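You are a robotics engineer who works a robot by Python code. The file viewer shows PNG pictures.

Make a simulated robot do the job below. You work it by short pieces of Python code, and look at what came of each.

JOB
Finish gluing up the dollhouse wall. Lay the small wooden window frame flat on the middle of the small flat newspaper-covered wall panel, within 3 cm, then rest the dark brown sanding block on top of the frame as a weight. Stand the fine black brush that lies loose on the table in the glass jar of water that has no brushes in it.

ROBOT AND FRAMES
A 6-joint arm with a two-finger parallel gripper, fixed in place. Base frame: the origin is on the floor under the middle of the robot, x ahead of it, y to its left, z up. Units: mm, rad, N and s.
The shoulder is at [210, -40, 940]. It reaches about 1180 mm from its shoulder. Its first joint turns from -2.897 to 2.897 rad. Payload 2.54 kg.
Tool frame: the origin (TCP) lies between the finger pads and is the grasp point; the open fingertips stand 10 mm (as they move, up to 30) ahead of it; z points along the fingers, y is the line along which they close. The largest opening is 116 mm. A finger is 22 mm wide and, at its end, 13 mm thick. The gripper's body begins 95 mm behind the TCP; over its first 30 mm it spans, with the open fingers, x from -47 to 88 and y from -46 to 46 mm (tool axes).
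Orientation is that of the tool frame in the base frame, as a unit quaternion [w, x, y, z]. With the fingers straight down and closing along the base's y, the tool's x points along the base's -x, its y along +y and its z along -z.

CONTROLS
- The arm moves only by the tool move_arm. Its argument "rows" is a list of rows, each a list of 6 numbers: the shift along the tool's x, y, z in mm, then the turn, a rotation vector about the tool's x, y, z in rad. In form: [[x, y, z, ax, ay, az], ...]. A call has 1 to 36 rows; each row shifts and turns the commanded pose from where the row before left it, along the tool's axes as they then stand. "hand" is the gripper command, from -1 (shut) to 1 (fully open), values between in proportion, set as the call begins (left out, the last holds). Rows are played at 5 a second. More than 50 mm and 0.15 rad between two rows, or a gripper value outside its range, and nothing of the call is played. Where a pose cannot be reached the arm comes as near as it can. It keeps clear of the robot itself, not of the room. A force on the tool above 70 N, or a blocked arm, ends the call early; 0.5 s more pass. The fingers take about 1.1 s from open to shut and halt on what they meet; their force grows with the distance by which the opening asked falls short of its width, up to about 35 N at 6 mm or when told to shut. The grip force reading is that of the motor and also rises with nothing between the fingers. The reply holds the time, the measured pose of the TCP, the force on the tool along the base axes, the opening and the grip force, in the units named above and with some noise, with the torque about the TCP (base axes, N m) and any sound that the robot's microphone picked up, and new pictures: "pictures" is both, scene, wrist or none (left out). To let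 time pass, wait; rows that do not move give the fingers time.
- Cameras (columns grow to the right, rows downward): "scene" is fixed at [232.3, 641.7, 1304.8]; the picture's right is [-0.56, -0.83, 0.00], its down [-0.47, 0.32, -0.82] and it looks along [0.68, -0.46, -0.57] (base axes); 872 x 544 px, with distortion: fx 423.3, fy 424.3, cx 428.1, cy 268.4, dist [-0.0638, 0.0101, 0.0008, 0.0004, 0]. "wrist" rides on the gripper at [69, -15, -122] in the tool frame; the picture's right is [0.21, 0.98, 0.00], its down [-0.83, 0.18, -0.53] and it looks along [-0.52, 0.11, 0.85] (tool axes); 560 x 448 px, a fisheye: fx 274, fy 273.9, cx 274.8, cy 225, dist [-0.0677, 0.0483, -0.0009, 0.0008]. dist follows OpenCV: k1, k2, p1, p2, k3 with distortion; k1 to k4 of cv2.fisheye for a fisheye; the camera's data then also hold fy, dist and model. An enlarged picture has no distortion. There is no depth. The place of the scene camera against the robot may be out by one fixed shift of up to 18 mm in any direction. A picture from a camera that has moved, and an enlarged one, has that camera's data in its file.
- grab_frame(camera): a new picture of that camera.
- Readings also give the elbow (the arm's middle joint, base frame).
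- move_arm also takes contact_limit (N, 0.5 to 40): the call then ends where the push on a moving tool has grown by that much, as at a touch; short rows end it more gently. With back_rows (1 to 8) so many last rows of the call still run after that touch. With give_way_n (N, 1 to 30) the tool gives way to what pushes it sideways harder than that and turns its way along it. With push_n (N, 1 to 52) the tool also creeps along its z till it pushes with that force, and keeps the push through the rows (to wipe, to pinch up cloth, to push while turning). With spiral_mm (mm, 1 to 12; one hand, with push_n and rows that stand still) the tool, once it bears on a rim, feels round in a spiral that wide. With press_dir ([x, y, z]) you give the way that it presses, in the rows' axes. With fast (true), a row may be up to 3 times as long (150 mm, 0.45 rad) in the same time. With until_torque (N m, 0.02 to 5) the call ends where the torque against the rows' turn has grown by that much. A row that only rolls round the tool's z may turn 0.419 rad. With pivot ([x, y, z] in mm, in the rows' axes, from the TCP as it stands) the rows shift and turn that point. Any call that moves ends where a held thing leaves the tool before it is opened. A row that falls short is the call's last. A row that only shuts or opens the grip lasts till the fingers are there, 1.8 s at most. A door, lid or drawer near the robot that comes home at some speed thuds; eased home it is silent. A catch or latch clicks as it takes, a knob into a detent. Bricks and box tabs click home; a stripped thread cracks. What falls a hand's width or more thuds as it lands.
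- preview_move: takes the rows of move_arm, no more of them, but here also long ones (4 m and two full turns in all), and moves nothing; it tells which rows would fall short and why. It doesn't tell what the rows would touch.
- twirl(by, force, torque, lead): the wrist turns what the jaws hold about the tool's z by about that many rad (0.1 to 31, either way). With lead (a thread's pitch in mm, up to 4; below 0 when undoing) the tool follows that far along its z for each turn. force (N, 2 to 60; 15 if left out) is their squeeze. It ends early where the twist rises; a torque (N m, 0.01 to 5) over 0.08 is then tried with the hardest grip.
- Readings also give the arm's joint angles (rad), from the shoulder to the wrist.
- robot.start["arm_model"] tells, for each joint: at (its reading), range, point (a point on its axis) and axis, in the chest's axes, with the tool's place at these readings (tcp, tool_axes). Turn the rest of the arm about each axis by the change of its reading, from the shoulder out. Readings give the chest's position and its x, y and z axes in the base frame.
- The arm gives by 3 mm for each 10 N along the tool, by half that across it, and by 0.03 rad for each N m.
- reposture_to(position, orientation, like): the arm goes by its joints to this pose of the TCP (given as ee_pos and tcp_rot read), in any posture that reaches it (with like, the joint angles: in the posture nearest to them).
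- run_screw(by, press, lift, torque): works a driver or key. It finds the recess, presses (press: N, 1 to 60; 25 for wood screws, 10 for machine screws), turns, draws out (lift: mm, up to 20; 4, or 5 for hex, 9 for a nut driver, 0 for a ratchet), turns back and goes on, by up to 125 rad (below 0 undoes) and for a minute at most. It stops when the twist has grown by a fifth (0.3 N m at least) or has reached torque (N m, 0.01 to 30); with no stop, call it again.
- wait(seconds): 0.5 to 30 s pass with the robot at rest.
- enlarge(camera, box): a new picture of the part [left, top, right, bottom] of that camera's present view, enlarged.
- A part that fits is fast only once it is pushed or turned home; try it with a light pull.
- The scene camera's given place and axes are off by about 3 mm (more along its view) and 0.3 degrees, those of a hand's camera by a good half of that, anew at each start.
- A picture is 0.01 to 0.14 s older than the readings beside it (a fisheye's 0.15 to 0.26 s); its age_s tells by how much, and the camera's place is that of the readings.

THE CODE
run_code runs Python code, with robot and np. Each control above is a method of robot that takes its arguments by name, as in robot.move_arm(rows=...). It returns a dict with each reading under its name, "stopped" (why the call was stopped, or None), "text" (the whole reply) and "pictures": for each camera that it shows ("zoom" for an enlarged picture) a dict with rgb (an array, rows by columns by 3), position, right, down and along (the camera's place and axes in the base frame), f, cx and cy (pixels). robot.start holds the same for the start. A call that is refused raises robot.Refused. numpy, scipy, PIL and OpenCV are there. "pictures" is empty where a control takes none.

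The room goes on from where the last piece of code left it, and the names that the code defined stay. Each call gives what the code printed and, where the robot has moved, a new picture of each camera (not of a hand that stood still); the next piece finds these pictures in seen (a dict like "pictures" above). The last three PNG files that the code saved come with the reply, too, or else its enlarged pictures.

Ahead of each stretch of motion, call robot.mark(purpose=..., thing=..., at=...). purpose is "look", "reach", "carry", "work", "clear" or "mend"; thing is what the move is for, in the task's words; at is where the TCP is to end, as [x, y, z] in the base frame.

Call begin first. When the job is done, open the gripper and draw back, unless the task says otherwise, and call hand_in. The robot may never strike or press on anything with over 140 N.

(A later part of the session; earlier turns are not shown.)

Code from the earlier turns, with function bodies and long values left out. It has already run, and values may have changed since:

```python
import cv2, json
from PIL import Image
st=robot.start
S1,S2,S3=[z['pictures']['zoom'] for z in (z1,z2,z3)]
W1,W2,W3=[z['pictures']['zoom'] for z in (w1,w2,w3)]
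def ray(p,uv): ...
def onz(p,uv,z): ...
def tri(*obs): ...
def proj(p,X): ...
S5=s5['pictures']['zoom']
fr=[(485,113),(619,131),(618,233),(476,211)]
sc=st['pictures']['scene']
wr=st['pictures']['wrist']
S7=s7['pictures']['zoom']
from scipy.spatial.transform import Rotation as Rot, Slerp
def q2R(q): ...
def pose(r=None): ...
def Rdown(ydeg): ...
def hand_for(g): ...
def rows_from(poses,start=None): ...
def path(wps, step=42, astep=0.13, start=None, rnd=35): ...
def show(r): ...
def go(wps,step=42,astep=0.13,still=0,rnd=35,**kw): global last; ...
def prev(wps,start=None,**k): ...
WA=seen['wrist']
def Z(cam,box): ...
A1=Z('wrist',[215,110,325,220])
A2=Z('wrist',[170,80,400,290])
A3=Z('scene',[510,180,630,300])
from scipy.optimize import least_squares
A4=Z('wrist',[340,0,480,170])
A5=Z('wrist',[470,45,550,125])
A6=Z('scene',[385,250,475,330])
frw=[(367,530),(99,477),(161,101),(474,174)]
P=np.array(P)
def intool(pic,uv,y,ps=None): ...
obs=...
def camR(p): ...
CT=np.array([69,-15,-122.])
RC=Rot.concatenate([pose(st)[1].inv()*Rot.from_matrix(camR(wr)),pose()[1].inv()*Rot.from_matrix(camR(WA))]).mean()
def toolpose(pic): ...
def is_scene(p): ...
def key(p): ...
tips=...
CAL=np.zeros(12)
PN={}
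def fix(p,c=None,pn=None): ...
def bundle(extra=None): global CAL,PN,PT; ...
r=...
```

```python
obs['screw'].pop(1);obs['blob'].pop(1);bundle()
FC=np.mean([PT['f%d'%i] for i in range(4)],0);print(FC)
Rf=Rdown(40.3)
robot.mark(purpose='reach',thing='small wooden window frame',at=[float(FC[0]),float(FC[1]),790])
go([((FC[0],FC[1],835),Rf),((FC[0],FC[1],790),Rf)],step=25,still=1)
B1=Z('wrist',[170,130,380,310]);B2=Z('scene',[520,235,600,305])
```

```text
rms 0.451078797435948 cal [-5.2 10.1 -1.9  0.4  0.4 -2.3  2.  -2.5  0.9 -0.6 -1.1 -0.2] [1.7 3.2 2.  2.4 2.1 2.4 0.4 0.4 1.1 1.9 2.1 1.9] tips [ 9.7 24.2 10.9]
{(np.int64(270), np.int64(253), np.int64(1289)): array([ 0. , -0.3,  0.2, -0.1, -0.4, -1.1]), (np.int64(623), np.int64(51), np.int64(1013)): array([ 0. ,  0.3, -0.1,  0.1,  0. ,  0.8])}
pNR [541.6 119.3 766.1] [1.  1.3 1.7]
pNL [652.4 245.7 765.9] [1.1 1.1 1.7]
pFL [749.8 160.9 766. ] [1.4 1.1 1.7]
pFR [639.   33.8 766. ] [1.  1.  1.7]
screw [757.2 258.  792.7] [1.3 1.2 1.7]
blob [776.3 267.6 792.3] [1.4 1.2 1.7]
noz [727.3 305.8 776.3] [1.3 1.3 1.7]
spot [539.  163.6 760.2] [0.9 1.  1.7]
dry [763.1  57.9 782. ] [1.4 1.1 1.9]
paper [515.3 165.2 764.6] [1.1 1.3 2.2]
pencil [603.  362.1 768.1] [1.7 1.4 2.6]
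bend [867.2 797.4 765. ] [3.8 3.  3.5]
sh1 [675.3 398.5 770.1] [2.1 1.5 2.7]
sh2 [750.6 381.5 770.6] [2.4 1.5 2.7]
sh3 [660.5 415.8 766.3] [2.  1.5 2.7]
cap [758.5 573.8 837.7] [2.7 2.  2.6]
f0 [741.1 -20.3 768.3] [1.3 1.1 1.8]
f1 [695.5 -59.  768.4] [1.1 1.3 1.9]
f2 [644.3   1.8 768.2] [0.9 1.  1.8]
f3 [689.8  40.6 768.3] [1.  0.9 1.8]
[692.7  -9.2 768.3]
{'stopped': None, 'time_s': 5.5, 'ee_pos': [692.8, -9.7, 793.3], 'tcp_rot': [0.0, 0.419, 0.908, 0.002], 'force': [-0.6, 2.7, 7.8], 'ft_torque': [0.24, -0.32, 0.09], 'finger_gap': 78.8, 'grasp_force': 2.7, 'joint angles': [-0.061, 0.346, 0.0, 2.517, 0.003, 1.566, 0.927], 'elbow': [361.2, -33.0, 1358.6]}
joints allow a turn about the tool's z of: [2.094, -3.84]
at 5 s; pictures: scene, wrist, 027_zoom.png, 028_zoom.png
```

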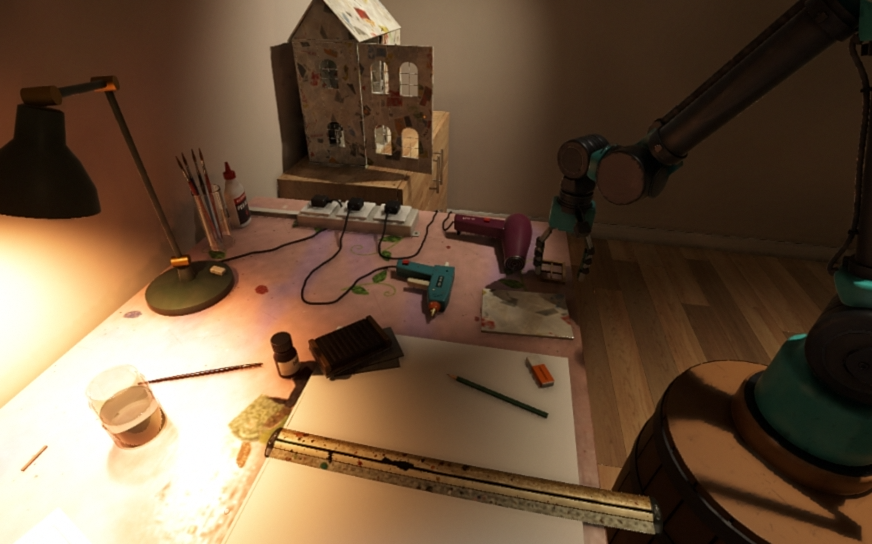

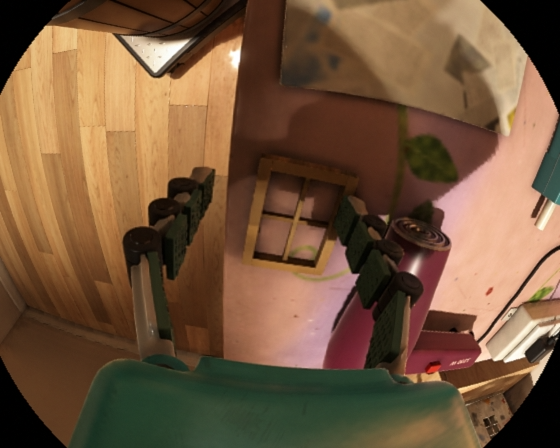

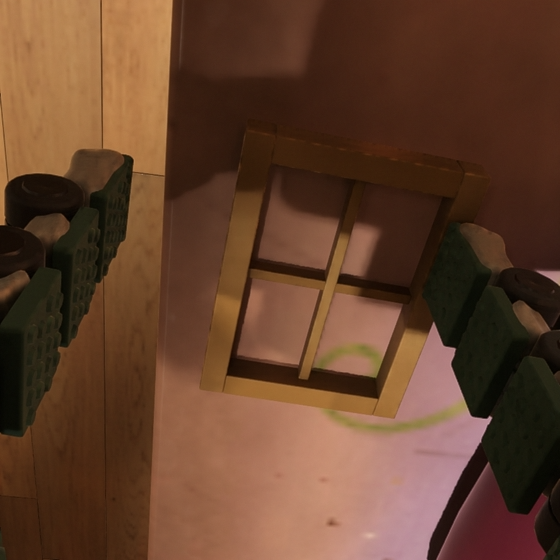

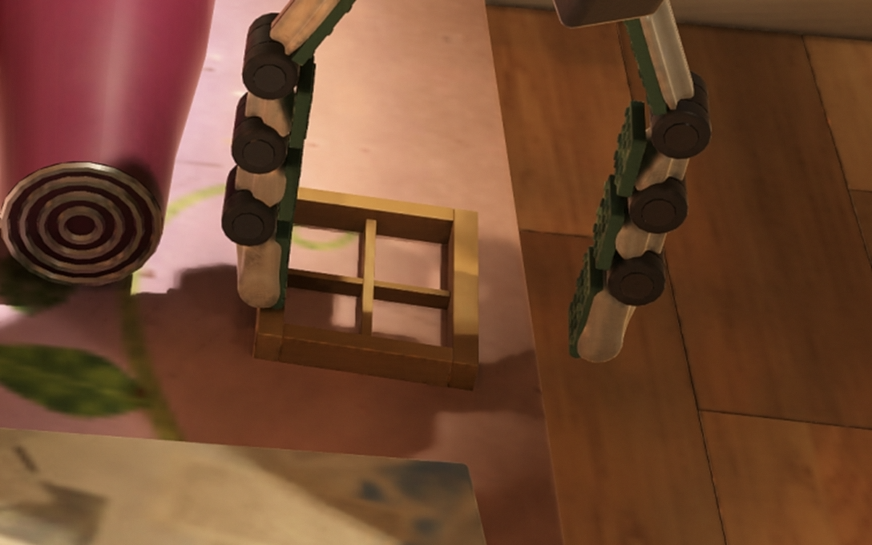

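```python
WB=seen['wrist']
c=[(395,419),(200,388),(247,124),(488,174)]
P=np.array([onz(fix(B1),u,768.5) for u in c]);print(P,P.mean(0),np.linalg.norm(P-np.roll(P,1,0),axis=1))
print(tri((fix(B1),c[1]),(fix(B2),(478,212))),tri((fix(B1),c[2]),(fix(B2),(477,366))),tri((fix(B1),c[3]),(fix(B2),(255,335))))
d=(P[3]-P[0])+(P[2]-P[1]);print(np.degrees(np.arctan2(d[1],d[0]))-90)
d=(P[0]-P[1])+(P[3]-P[2]);print(np.degrees(np.arctan2(d[1],d[0])))
print('panel',onz(fix(B2),(467,464),766),PT['pFR'])
print(toolpose(WB)[0])
```

```text
[[761.9 -20.2 768.5]
 [717.2 -58.8 768.5]
 [664.7   0.6 768.5]
 [708.5  38.5 768.5]] [713.1 -10.  768.5] [79.4 59.1 79.3 57.9]
(array([715.9, -58. , 770. ]), [0.5, 0.5]) (array([664.6,   0.6, 768.7]), [0.0, 0.0]) (array([710.1,  38.7, 766.9]), [0.7, 0.7])
41.90877813045023
40.8375679070974
panel [638.5  34.  766. ] [639.   33.8 766. ]
[691.3  -8.3 792.9]
at 5 s; pictures: none, as the robot has not moved
```

```python
FC=np.array([713.0,-9.9,768.5]);Rf=Rdown(41.2)
for uv in [(394,315),(362,385),(340,435),(320,490),(311,550)]:
    print([Rf.inv().apply(onz(fix(A2),uv,z)-FC) for z in (782,800)])
print(tri((fix(A3),(192,235)),(fix(WA),(334,297))))
for uv in [(222,215),(232,145),(243,72),(238,280)]:
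    p,R=pose();o,d=ray(fix(B2),uv);o=R.inv().apply(o-p);d=R.inv().apply(d);print(o+d*(12-o[0])/d[0])
```

```text
[array([ 17.4,  58.3, -13.5]), array([ 24.5,  51.4, -31.5])]
[array([-22. ,  55.8, -13.5]), array([-11.9,  49.1, -31.5])]
[array([-54.2,  54.3, -13.5]), array([-41.6,  47.7, -31.5])]
[array([-94.1,  54.7, -13.5]), array([-78.3,  48.1, -31.5])]
[array([-143.1,   63. ,  -13.5]), array([-123.5,   55.7,  -31.5])]
(array([853.8, -34.3, 794.2]), [0.6, 0.6])
[12.  59.2 -3. ]
[ 12.   59.7 -26.1]
[ 12.   60.1 -49.5]
[12.  51.8 17.7]
at 5 s; pictures: none, as the robot has not moved
```

```python
G=FC+Rf.apply([5,-3,0]);G[2]=789.5
p,R=pose()
robot.mark(purpose='mend',thing='small wooden window frame',at=G.tolist())
rows=rows_from([(p+[0,0,7],R),((p+G)/2*[1,1,0]+[0,0,803],Rf),(G*[1,1,0]+[0,0,801],Rf)])+[[0]*6]
last=robot.move_arm(rows=rows,hand=hand_for(72));show(last)
B3=Z('wrist',[170,130,400,310]);B4=Z('scene',[505,235,600,305])
```

```text
{'stopped': None, 'time_s': 6.3, 'ee_pos': [706.3, -8.5, 797.3], 'tcp_rot': [0.0, 0.415, 0.91, -0.002], 'force': [-0.1, -0.5, 0.3], 'ft_torque': [0.01, 0.05, 0.03], 'finger_gap': 71.6, 'grasp_force': 0.0, 'joint angles': [-0.068, 0.361, 0.0, 2.487, -0.005, 1.571, 0.923], 'elbow': [363.8, -26.9, 1356.6]}
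joints allow a turn about the tool's z of: [2.094, -3.84]
at 6 s; pictures: scene, wrist, 031_zoom.png, 032_zoom.png
```

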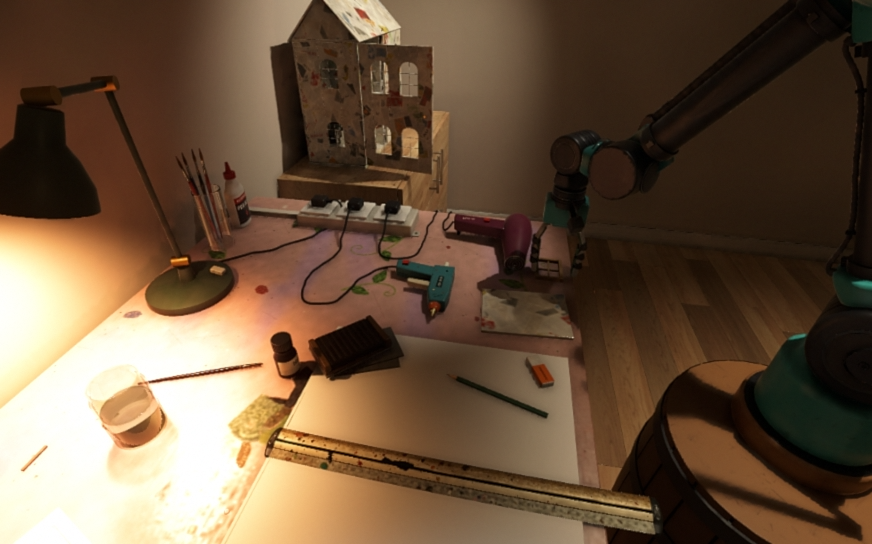

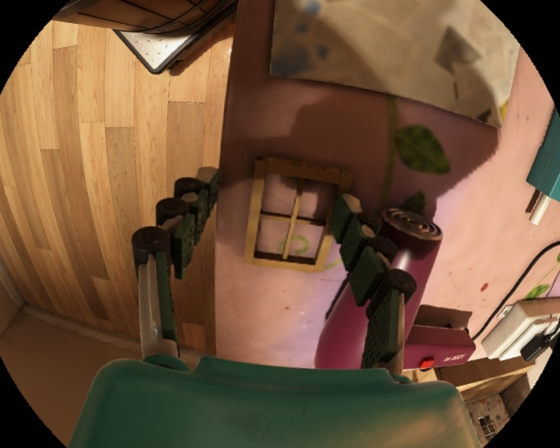

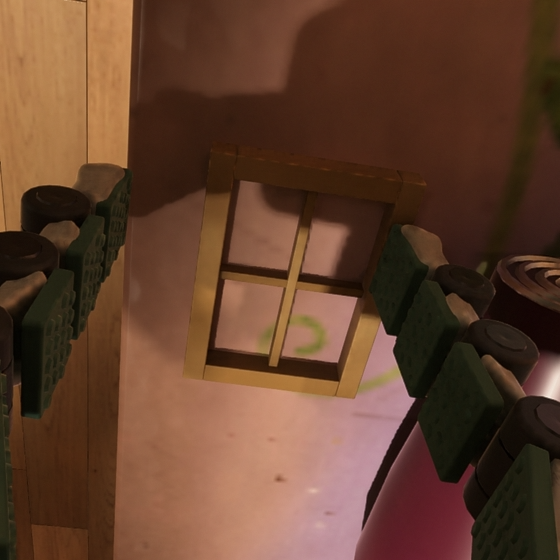

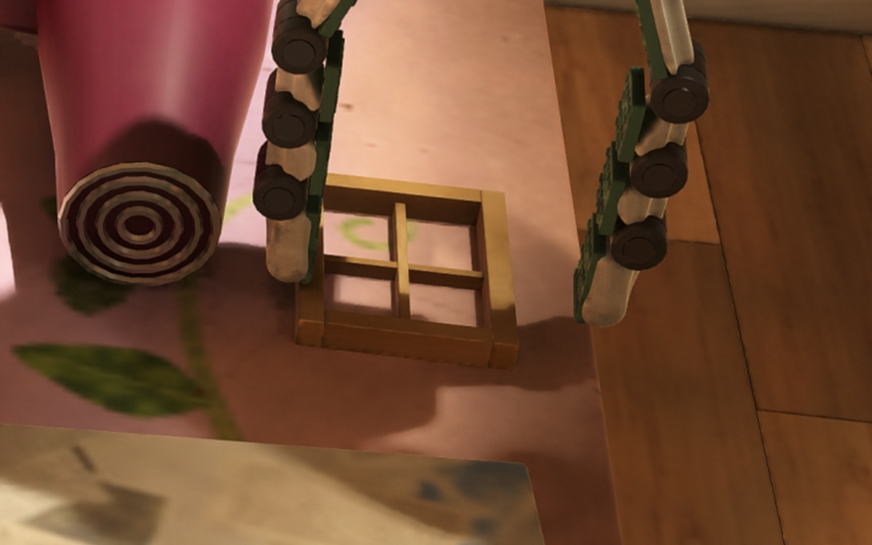

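```python
c=[(355,399),(185,377),(212,146),(427,183)]
P=np.array([onz(fix(B3),u,768.5) for u in c]);print(P,P.mean(0),np.linalg.norm(P-np.roll(P,1,0),axis=1))
print(tri((fix(B3),c[1]),(fix(B4),(504,193))),tri((fix(B3),c[2]),(fix(B4),(518,344))),tri((fix(B3),c[3]),(fix(B4),(297,320))))
d=(P[3]-P[0])+(P[2]-P[1]);print(np.degrees(np.arctan2(d[1],d[0]))-90)
d=(P[0]-P[1])+(P[3]-P[2]);print(np.degrees(np.arctan2(d[1],d[0])))
p,R=pose();print(R.inv().apply(P-p));t,R2=toolpose(B3);print(t,R2.inv().apply(P-t))
print('dryer',proj(fix(B4),PT['dry']))
for uv in [(487,285),(420,400),(385,470),(358,550)]:
    print([R2.inv().apply(onz(fix(B3),uv,z)-t) for z in (782,790)])
```

```text
[[776.8 -19.2 768.5]
 [734.9 -59.7 768.5]
 [678.7  -3.3 768.5]
 [721.2  37.  768.5]] [727.9 -11.3 768.5] [79.  58.3 79.6 58.6]
(array([732.8, -61. , 767.6]), [2.6, 2.6]) (array([677.5,  -4.7, 767. ]), [1.9, 1.9]) (array([720.6,  36.6, 766.8]), [1.4, 1.4])
44.77788558012983
43.76051277227575
[[-54.3  46.3  28.7]
 [-57.4 -11.9  28.9]
 [ 22.  -17.3  28.8]
 [ 24.6  41.2  28.6]]
[704.8  -7.5 797.6] [[-56.   46.8  29. ]
 [-59.  -11.4  29.4]
 [ 20.4 -16.8  29.2]
 [ 22.9  41.8  28.8]]
dryer [[138.7 226. ]]
[array([ 3. , 63.3, 15.2]), array([ 7. , 58.6,  7.2])]
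[array([-40.5,  60.8,  15.4]), array([-34. ,  56.2,   7.4])]
[array([-73.2,  60.9,  15.5]), array([-64.8,  56.3,   7.5])]
[array([-117.9,   65.7,   15.6]), array([-106.8,   60.9,    7.6])]
at 6 s; pictures: none, as the robot has not moved
```

```python
OFF=np.array([-1.4,1.4,-0.2])
def pose(r=None):
    r=r or last
    return np.array(r['ee_pos'],float)+OFF,q2R(r['tcp_rot'])
FC=np.array([727.9,-11.3,768.5]);Rf=Rdown(134.3)
p,R=pose()
wps=[(p+[-2,-2,32],Rdown(50)),((716,-10,838),Rdown(105)),((FC[0],FC[1],812),Rf)]
prev(wps)
robot.mark(purpose='mend',thing='small wooden window frame',at=[728,-11,812])
ps=path(wps,step=25,astep=0.14);rows=rows_from(ps);print(len(rows))
last=robot.move_arm(rows=rows[:6]);
last=robot.move_arm(rows=rows[6:]+[[0]*6],hand=hand_for(102));show(last)
C1=Z('wrist',[150,110,420,310]);C2=Z('scene',[495,220,600,305])
print(toolpose(C1)[0])
```

```text
every row is in reach
14
{'stopped': None, 'time_s': 10.0, 'ee_pos': [730.6, -11.2, 813.0], 'tcp_rot': [0.0, -0.382, 0.924, 0.0], 'force': [-0.4, 0.1, -0.4], 'ft_torque': [0.0, 0.02, 0.0], 'finger_gap': 101.6, 'grasp_force': 0.2, 'joint angles': [-0.056, 0.368, 0.0, 2.419, -0.002, 1.569, -0.726], 'elbow': [369.6, -30.9, 1353.2]}
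joints allow a turn about the tool's z of: [3.665, -2.269]
[730.  -10.6 812.9]
at 10 s; pictures: scene, wrist, 037_zoom.png, 038_zoom.png
```

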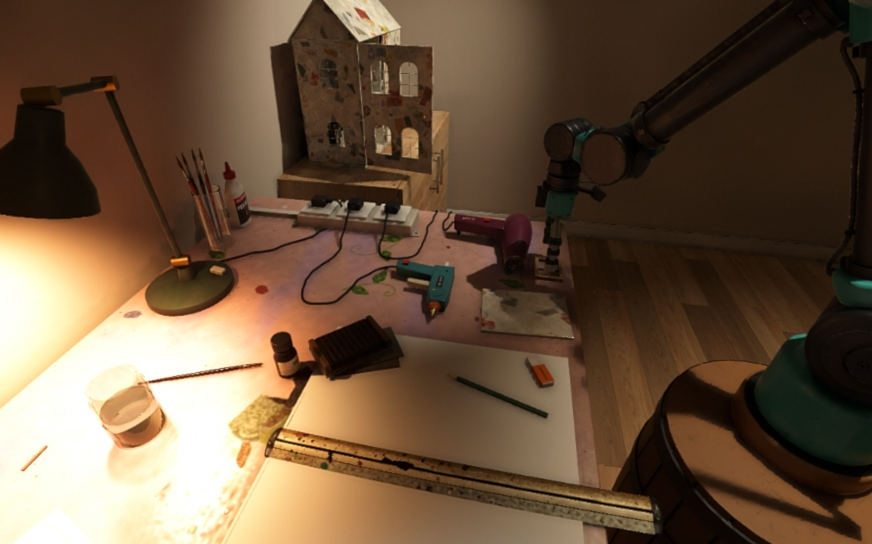

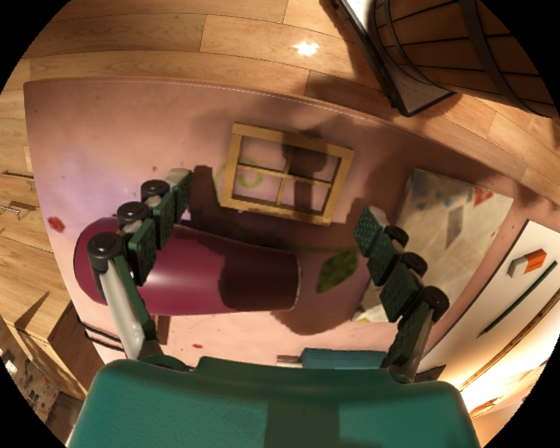

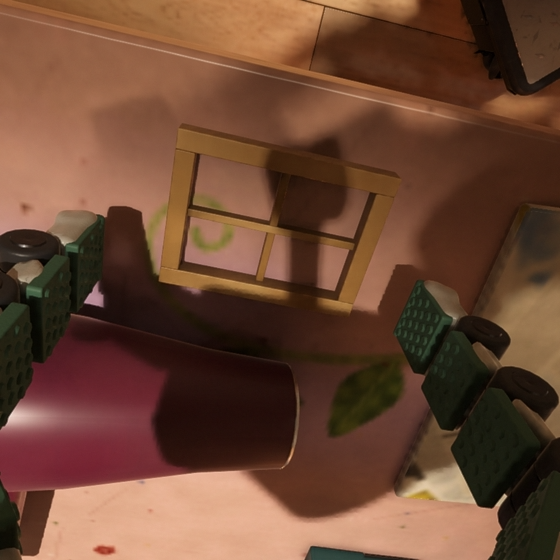

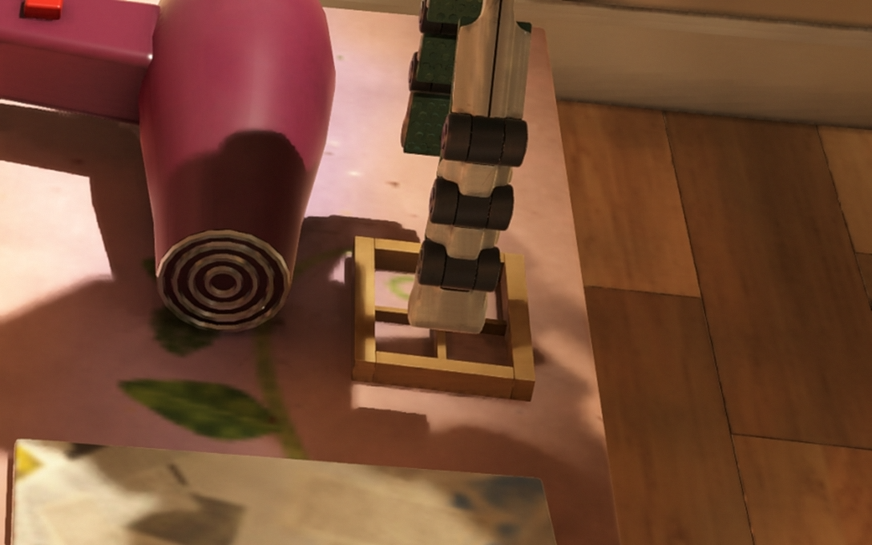

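```python
WC=seen['wrist']
c=[(159,281),(179,128),(400,180),(350,315)]
P=np.array([onz(fix(C1),u,768.5) for u in c]);print(P,P.mean(0),np.linalg.norm(P-np.roll(P,1,0),axis=1))
cs=[(355,236),(524,254),(535,381),(354,362)];cb=[(355,399),(185,377),(212,146),(427,183)]
for i in range(4): print(tri((fix(C1),c[i]),(fix(C2),cs[i])),tri((fix(C1),c[i]),(fix(B3),cb[i])))
p,R=pose();print(R.inv().apply(P-p))
```

```text
[[771.7 -18.8 768.5]
 [729.7 -60.1 768.5]
 [675.2  -4.2 768.5]
 [715.3  36.7 768.5]] [723.  -11.6 768.5] [79.1 58.9 78.1 57.3]
(array([771.9, -18.7, 768.6]), [0.2, 0.2]) (array([772.2, -18.6, 771.3]), [1.8, 1.8])
(array([729.4, -60.2, 768.9]), [0.2, 0.2]) (array([731.4, -59.1, 770.5]), [2.3, 2.3])
(array([674.9,  -3.9, 767.7]), [0.2, 0.2]) (array([676.9,  -3.8, 769.6]), [1.8, 1.8])
(array([716.3,  38.1, 767.2]), [0.9, 0.9]) (array([716.8,  35.9, 772.4]), [2.4, 2.4])
[[-23.7 -36.4  44.3]
 [ 35.1 -36.   44.3]
 [ 34.2  42.1  44.3]
 [-23.   42.7  44.3]]
at 10 s; pictures: none, as the robot has not moved
```

```python
OFF=np.array([-1.0,1.0,-0.2])
FC=np.array([723.1,-11.3,768.5]);Rf=Rdown(134.4)
robot.mark(purpose='reach',thing='small wooden window frame',at=[723,-11,786])
go([((FC[0],FC[1],786.3),Rf)],step=15,still=1)
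C3=Z('wrist',[150,110,420,310]);C4=Z('scene',[495,220,600,305])
```

```text
{'stopped': None, 'time_s': 11.0, 'ee_pos': [724.8, -13.4, 786.9], 'tcp_rot': [0.0, -0.376, 0.927, 0.0], 'force': [-0.2, -0.8, 0.2], 'ft_torque': [0.01, -0.02, -0.01], 'finger_gap': 101.6, 'grasp_force': 0.0, 'joint angles': [-0.052, 0.408, 0.0, 2.498, -0.002, 1.571, -0.719], 'elbow': [386.9, -29.5, 1349.9]}
joints allow a turn about the tool's z of: [3.665, -2.269]
at 11 s; pictures: scene, wrist, 041_zoom.png, 042_zoom.png
```

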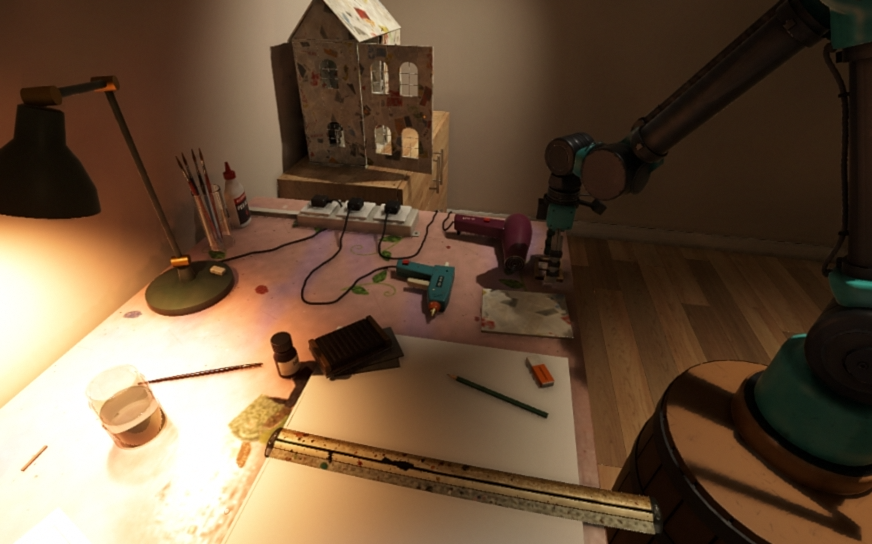

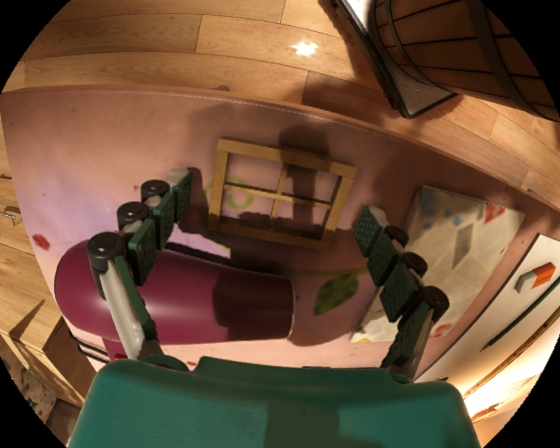

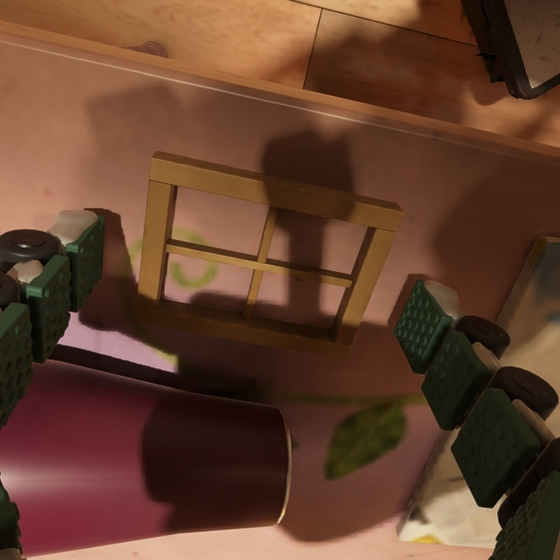

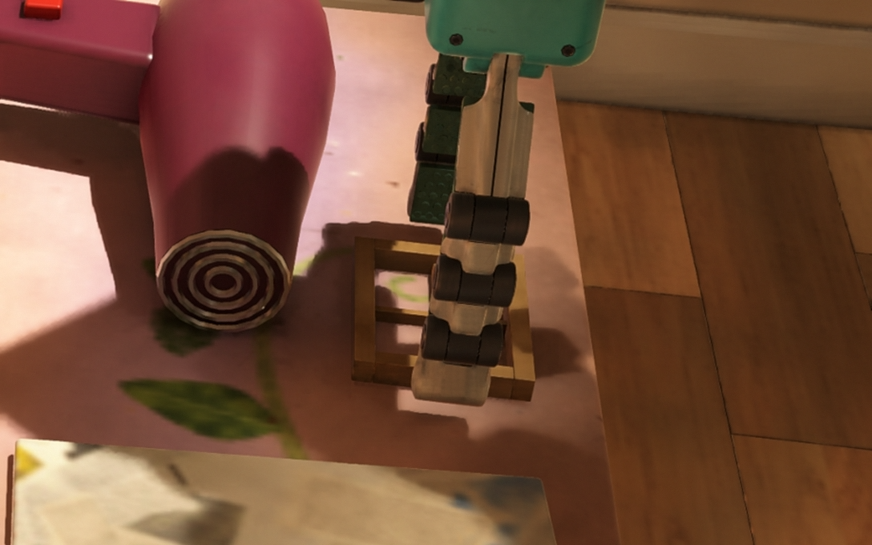

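```python
last=robot.move_arm(rows=[[0]*6]*3,hand=hand_for(73));show(last)
C3=Z('wrist',[150,110,420,310]);C4=Z('scene',[495,220,600,305])
```

```text
{'stopped': None, 'time_s': 12.6, 'ee_pos': [725.3, -13.0, 786.9], 'tcp_rot': [0.0, -0.376, 0.927, 0.0], 'force': [-0.8, 0.5, 1.0], 'ft_torque': [-0.03, -0.06, -0.01], 'finger_gap': 80.2, 'grasp_force': 34.7, 'joint angles': [-0.054, 0.41, 0.0, 2.496, -0.002, 1.571, -0.717], 'elbow': [389.0, -27.6, 1347.0]}
mean force: [-0.26, -0.11, 0.41]
joints allow a turn about the tool's z of: [3.665, -2.269]
at 13 s; pictures: scene, wrist, 045_zoom.png, 046_zoom.png
```

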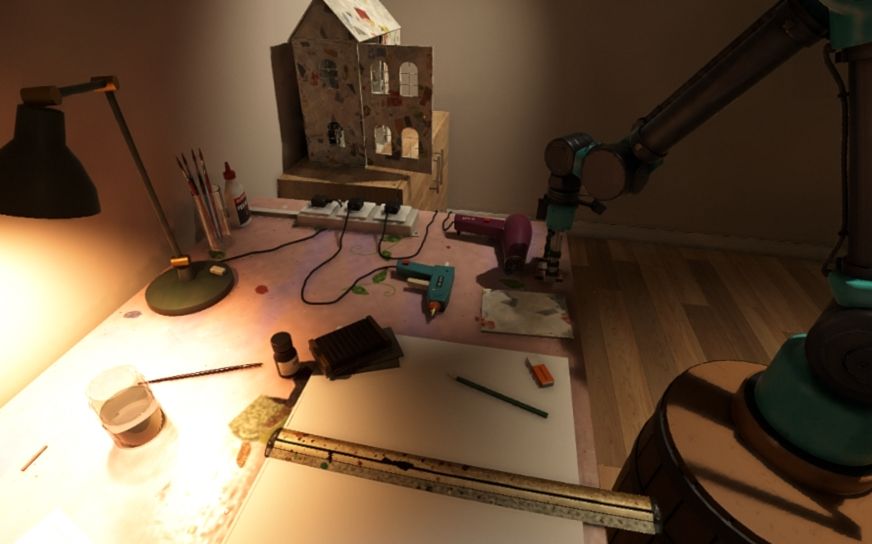

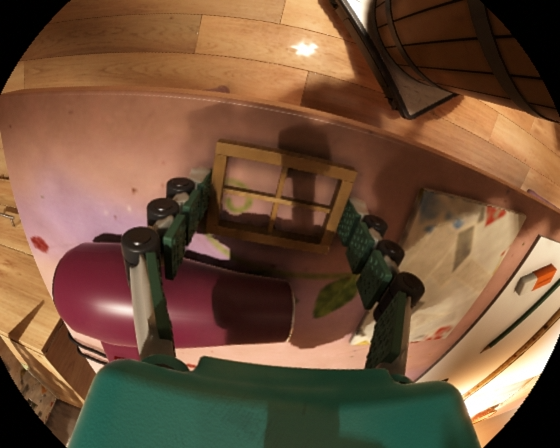

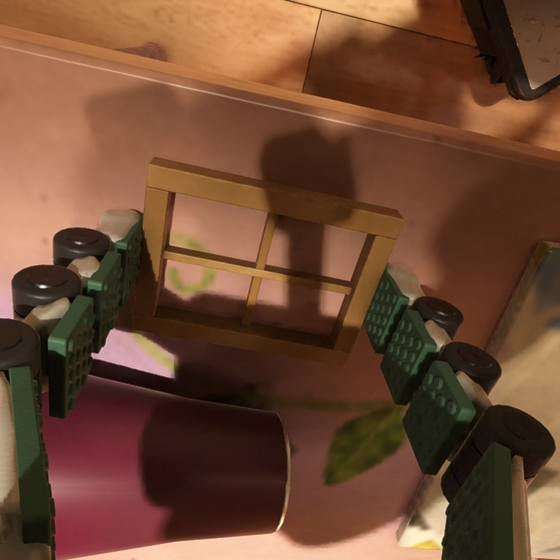

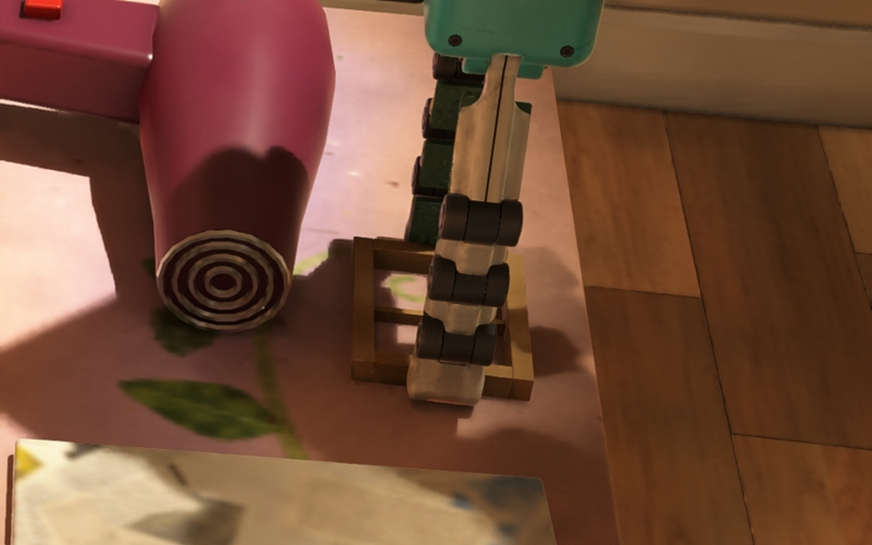

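```python
PC=np.mean([PT[n] for n in ('pNR','pNL','pFL','pFR')],0);print(PC)
Rp=Rdown(138.8);p,R=pose()
robot.mark(purpose='carry',thing='small wooden window frame',at=[float(PC[0]),float(PC[1]),792])
go([(p+[-3,-3,55],R),((PC[0],PC[1],840),Rp),((PC[0],PC[1],799),Rp)],step=32,rnd=28,still=1)
D1=Z('wrist',[110,80,460,340]);D2=Z('scene',[465,255,595,350])
```

```text
[645.7 139.9 766. ]
{'stopped': None, 'time_s': 15.3, 'ee_pos': [645.0, 141.0, 797.5], 'tcp_rot': [0.002, -0.412, 0.911, -0.001], 'force': [-0.3, -0.4, 0.8], 'ft_torque': [-0.02, -0.03, 0.04], 'finger_gap': 80.2, 'grasp_force': 33.9, 'joint angles': [-0.393, 0.314, 0.0, 2.512, -0.002, 1.566, -0.457], 'elbow': [339.3, 13.9, 1361.6]}
joints allow a turn about the tool's z of: [3.316, -2.443]
at 15 s; pictures: scene, wrist, 049_zoom.png, 050_zoom.png
```

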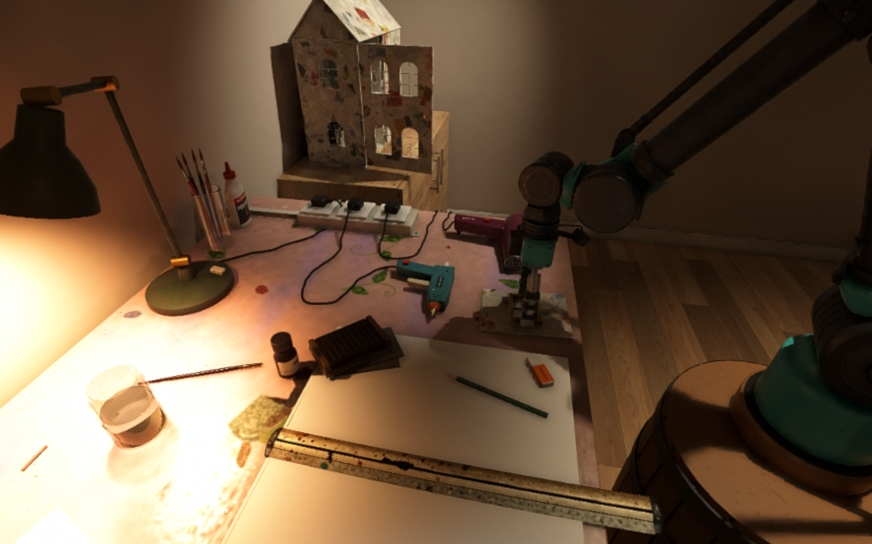

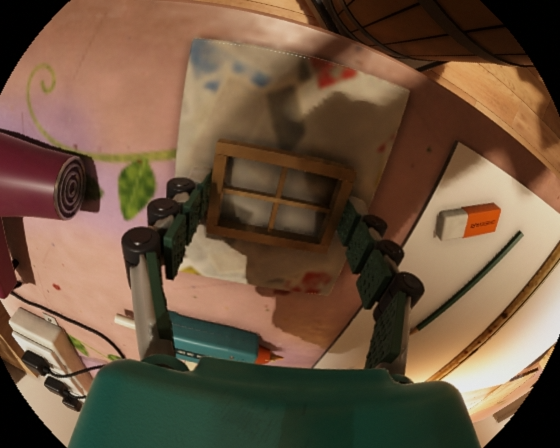

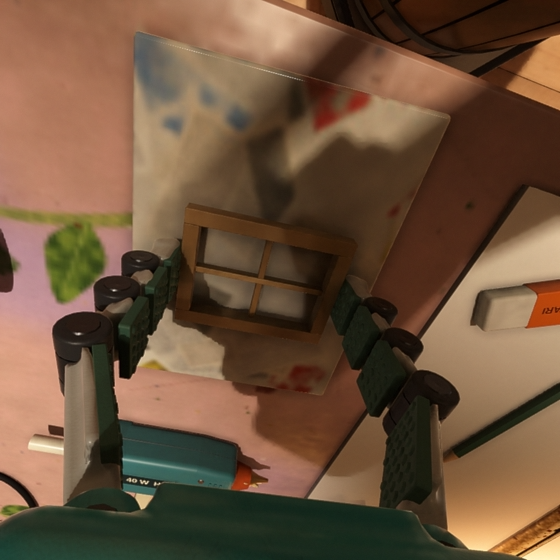

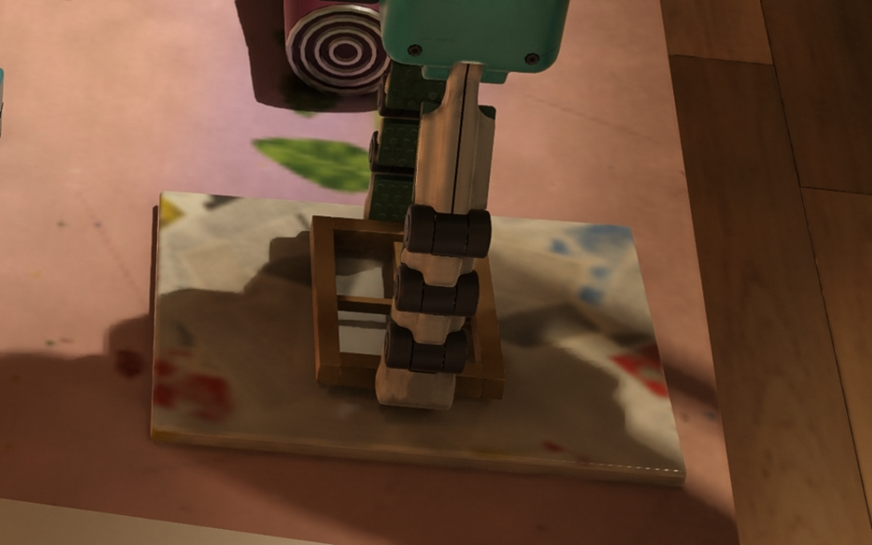

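```python
last=robot.move_arm(rows=[[0,-0.7,2.5],[0,-0.7,2],[0,-0.4,1.5],[0,0,1],[0,0,1]],contact_limit=2.5);show(last)
E1=Z('scene',[295,305,410,390])
```

```text
Traceback (most recent call last):
  File "code20", line 2, in <module>
    last=robot.move_arm(rows=[[0,-0.7,2.5],[0,-0.7,2],[0,-0.4,1.5],[0,0,1],[0,0,1]],contact_limit=2.5);show(last)
Refused: a row must be a list of 6 entries
at 15 s; pictures: none, as the robot has not moved
```

```python
T3=lambda L:[list(map(float,r))+[0,0,0] for r in L]
last=robot.move_arm(rows=T3([[0,-0.7,2.5],[0,-0.7,2],[0,-0.4,1.5],[0,0,1],[0,0,1]]),contact_limit=2.5);show(last)
D2=Z('scene',[465,255,595,350])
E1=Z('scene',[295,305,410,390])
def bright(p,g=.5): return (255*(p['rgb']/255.)**g).astype(np.uint8)
Image.fromarray(D2['rgb']).save('d2.png');Image.fromarray(bright(E1)).save('e1.png');Image.fromarray(cv2.resize(bright(W2)[110:340,0:300],None,fx=3,fy=3,interpolation=cv2.INTER_CUBIC)).save('w2.png')
```

```text
{'stopped': "stopped in row 5: the force on the tool changed by as much as was asked; the commanded pose now lies on the row's line, as far along as the tool got", 'time_s': 16.7, 'ee_pos': [645.9, 137.6, 795.2], 'tcp_rot': [0.001, -0.412, 0.911, -0.001], 'force': [-0.2, -1.0, 1.1], 'ft_torque': [-0.02, 0.03, -0.02], 'finger_gap': 80.2, 'grasp_force': 34.0, 'joint angles': [-0.389, 0.325, 0.0, 2.525, -0.002, 1.566, -0.463], 'elbow': [339.4, 13.6, 1362.9]}
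joints allow a turn about the tool's z of: [3.316, -2.443]
stopped in row 5: the force on the tool changed by as much as was asked; the commanded pose now lies on the row's line, as far along as the tool got
at 17 s; pictures: scene, wrist, d2.png, e1.png, w2.png
```

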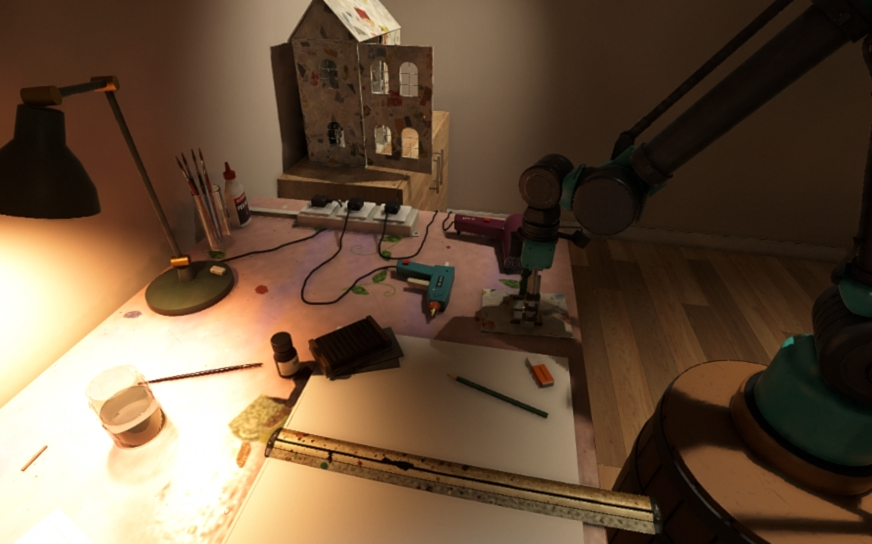

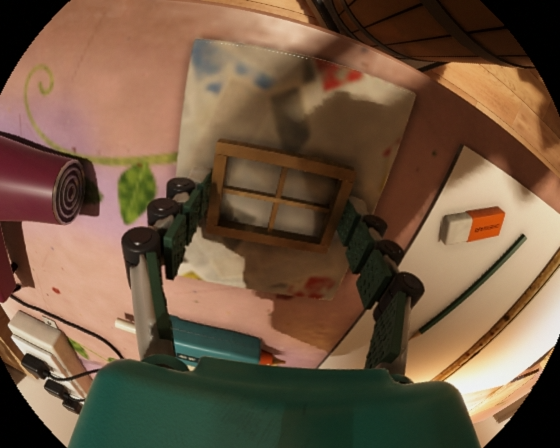

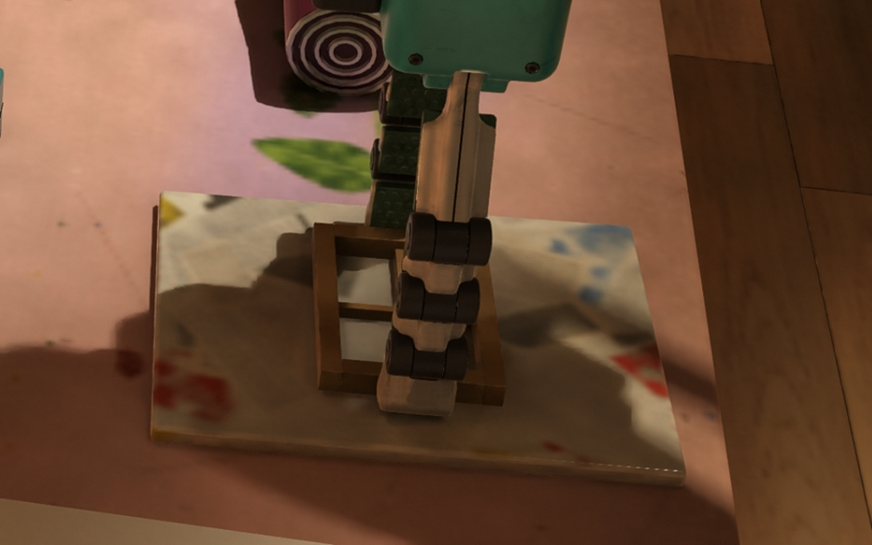

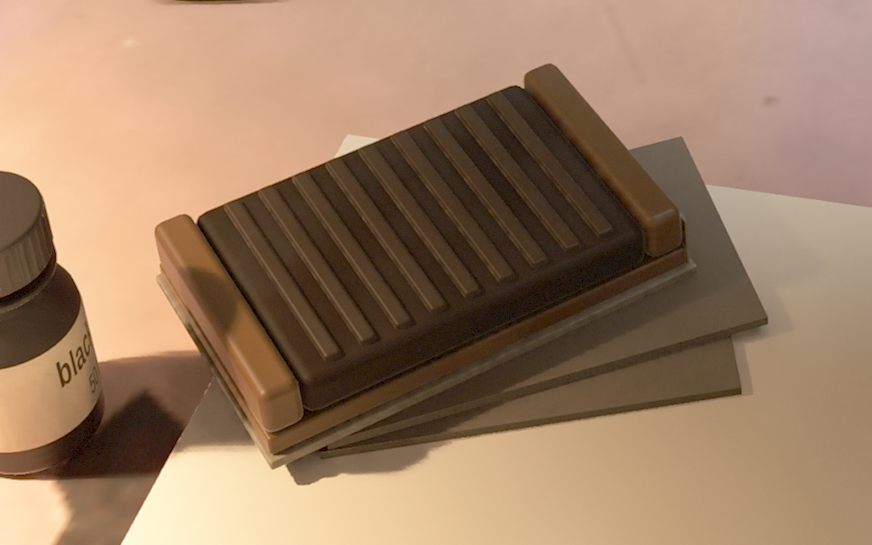

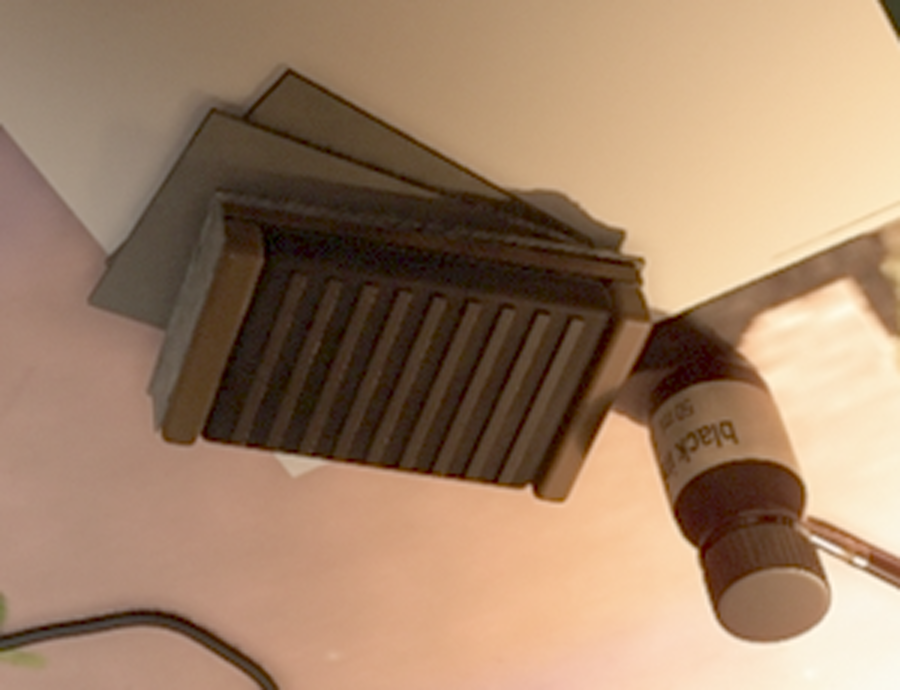

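```python
w=lambda u,v:((u+.5)/3-.5,110+(v+.5)/3-.5)
def T(*o): return tri(*[(fix(a),b) for a,b in o])
for a,b in [((696,264),(218,192)),((272,468),(641,259)),((551,65),(165,440)),((157,226),(566,501)),((332,355),(577,322)),((604,231),(300,277))]:
    print(T((E1,a),(W2,w(*b))))
print(onz(fix(E1),(157,279),770),onz(fix(E1),(272,468),770),onz(fix(E1),(696,264),770))
print('bottle',PT['cap'])
```

```text
(array([700.2, 406. , 774.2]), [0.4, 0.4])
(array([701.5, 529.9, 770.7]), [0.1, 0.1])
(array([776.3, 409.4, 793.7]), [0.0, 0.0])
(array([774.7, 528.3, 795.3]), [0.2, 0.2])
(array([707.1, 508.1, 794.1]), [0.3, 0.3])
(array([707.5, 429.4, 794.1]), [0.1, 0.1])
[782.6 529.7 770. ] [702.3 529.8 770. ] [704.5 404.  770. ]
bottle [758.5 573.8 837.7]
at 17 s; pictures: none, as the robot has not moved
```

```python
p,R=pose()
robot.mark(purpose='clear',thing='small wooden window frame',at=(p+[0,0,70]).tolist())
last=robot.move_arm(rows=[[0]*6],hand=hand_for(106));show(last)
Rb=Rdown(180)
robot.mark(purpose='reach',thing='dark brown sanding block',at=[739,468.5,845])
go([(p+[0,5,85],R),((735,455,885),Rb),((739,468.5,845),Rb)],step=40,still=2)
F1=Z('wrist',[150,70,420,310]);F2=Z('scene',[465,255,595,350]);F3=Z('scene',[260,280,420,400])
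Image.fromarray(bright(F1,.6)).save('f1.png');Image.fromarray(F2['rgb']).save('f2.png');Image.fromarray(bright(F3,.6)).save('f3.png')
```

```text
{'stopped': None, 'time_s': 17.4, 'ee_pos': [647.8, 137.8, 793.0], 'tcp_rot': [0.001, -0.412, 0.911, -0.001], 'force': [-0.3, 0.4, 0.6], 'ft_torque': [0.0, 0.0, -0.01], 'finger_gap': 105.7, 'grasp_force': 0.0, 'joint angles': [-0.389, 0.326, 0.0, 2.525, -0.002, 1.567, -0.463], 'elbow': [343.5, 14.1, 1361.5]}
mean force: [-0.03, -0.18, 0.31]
joints allow a turn about the tool's z of: [3.316, -2.443]
{'stopped': None, 'time_s': 21.2, 'ee_pos': [739.4, 466.5, 843.4], 'tcp_rot': [0.001, -0.707, 0.707, 0.0], 'force': [-0.3, 0.4, -1.0], 'ft_torque': [-0.02, 0.01, 0.0], 'finger_gap': 105.7, 'grasp_force': 0.1, 'joint angles': [-0.763, 0.695, 0.0, 2.077, -0.002, 1.567, -0.808], 'elbow': [416.3, 156.9, 1283.4]}
mean force: [-0.13, -0.12, -0.13]
joints allow a turn about the tool's z of: [3.665, -2.094]
at 21 s; pictures: scene, wrist, f1.png, f2.png, f3.png
```

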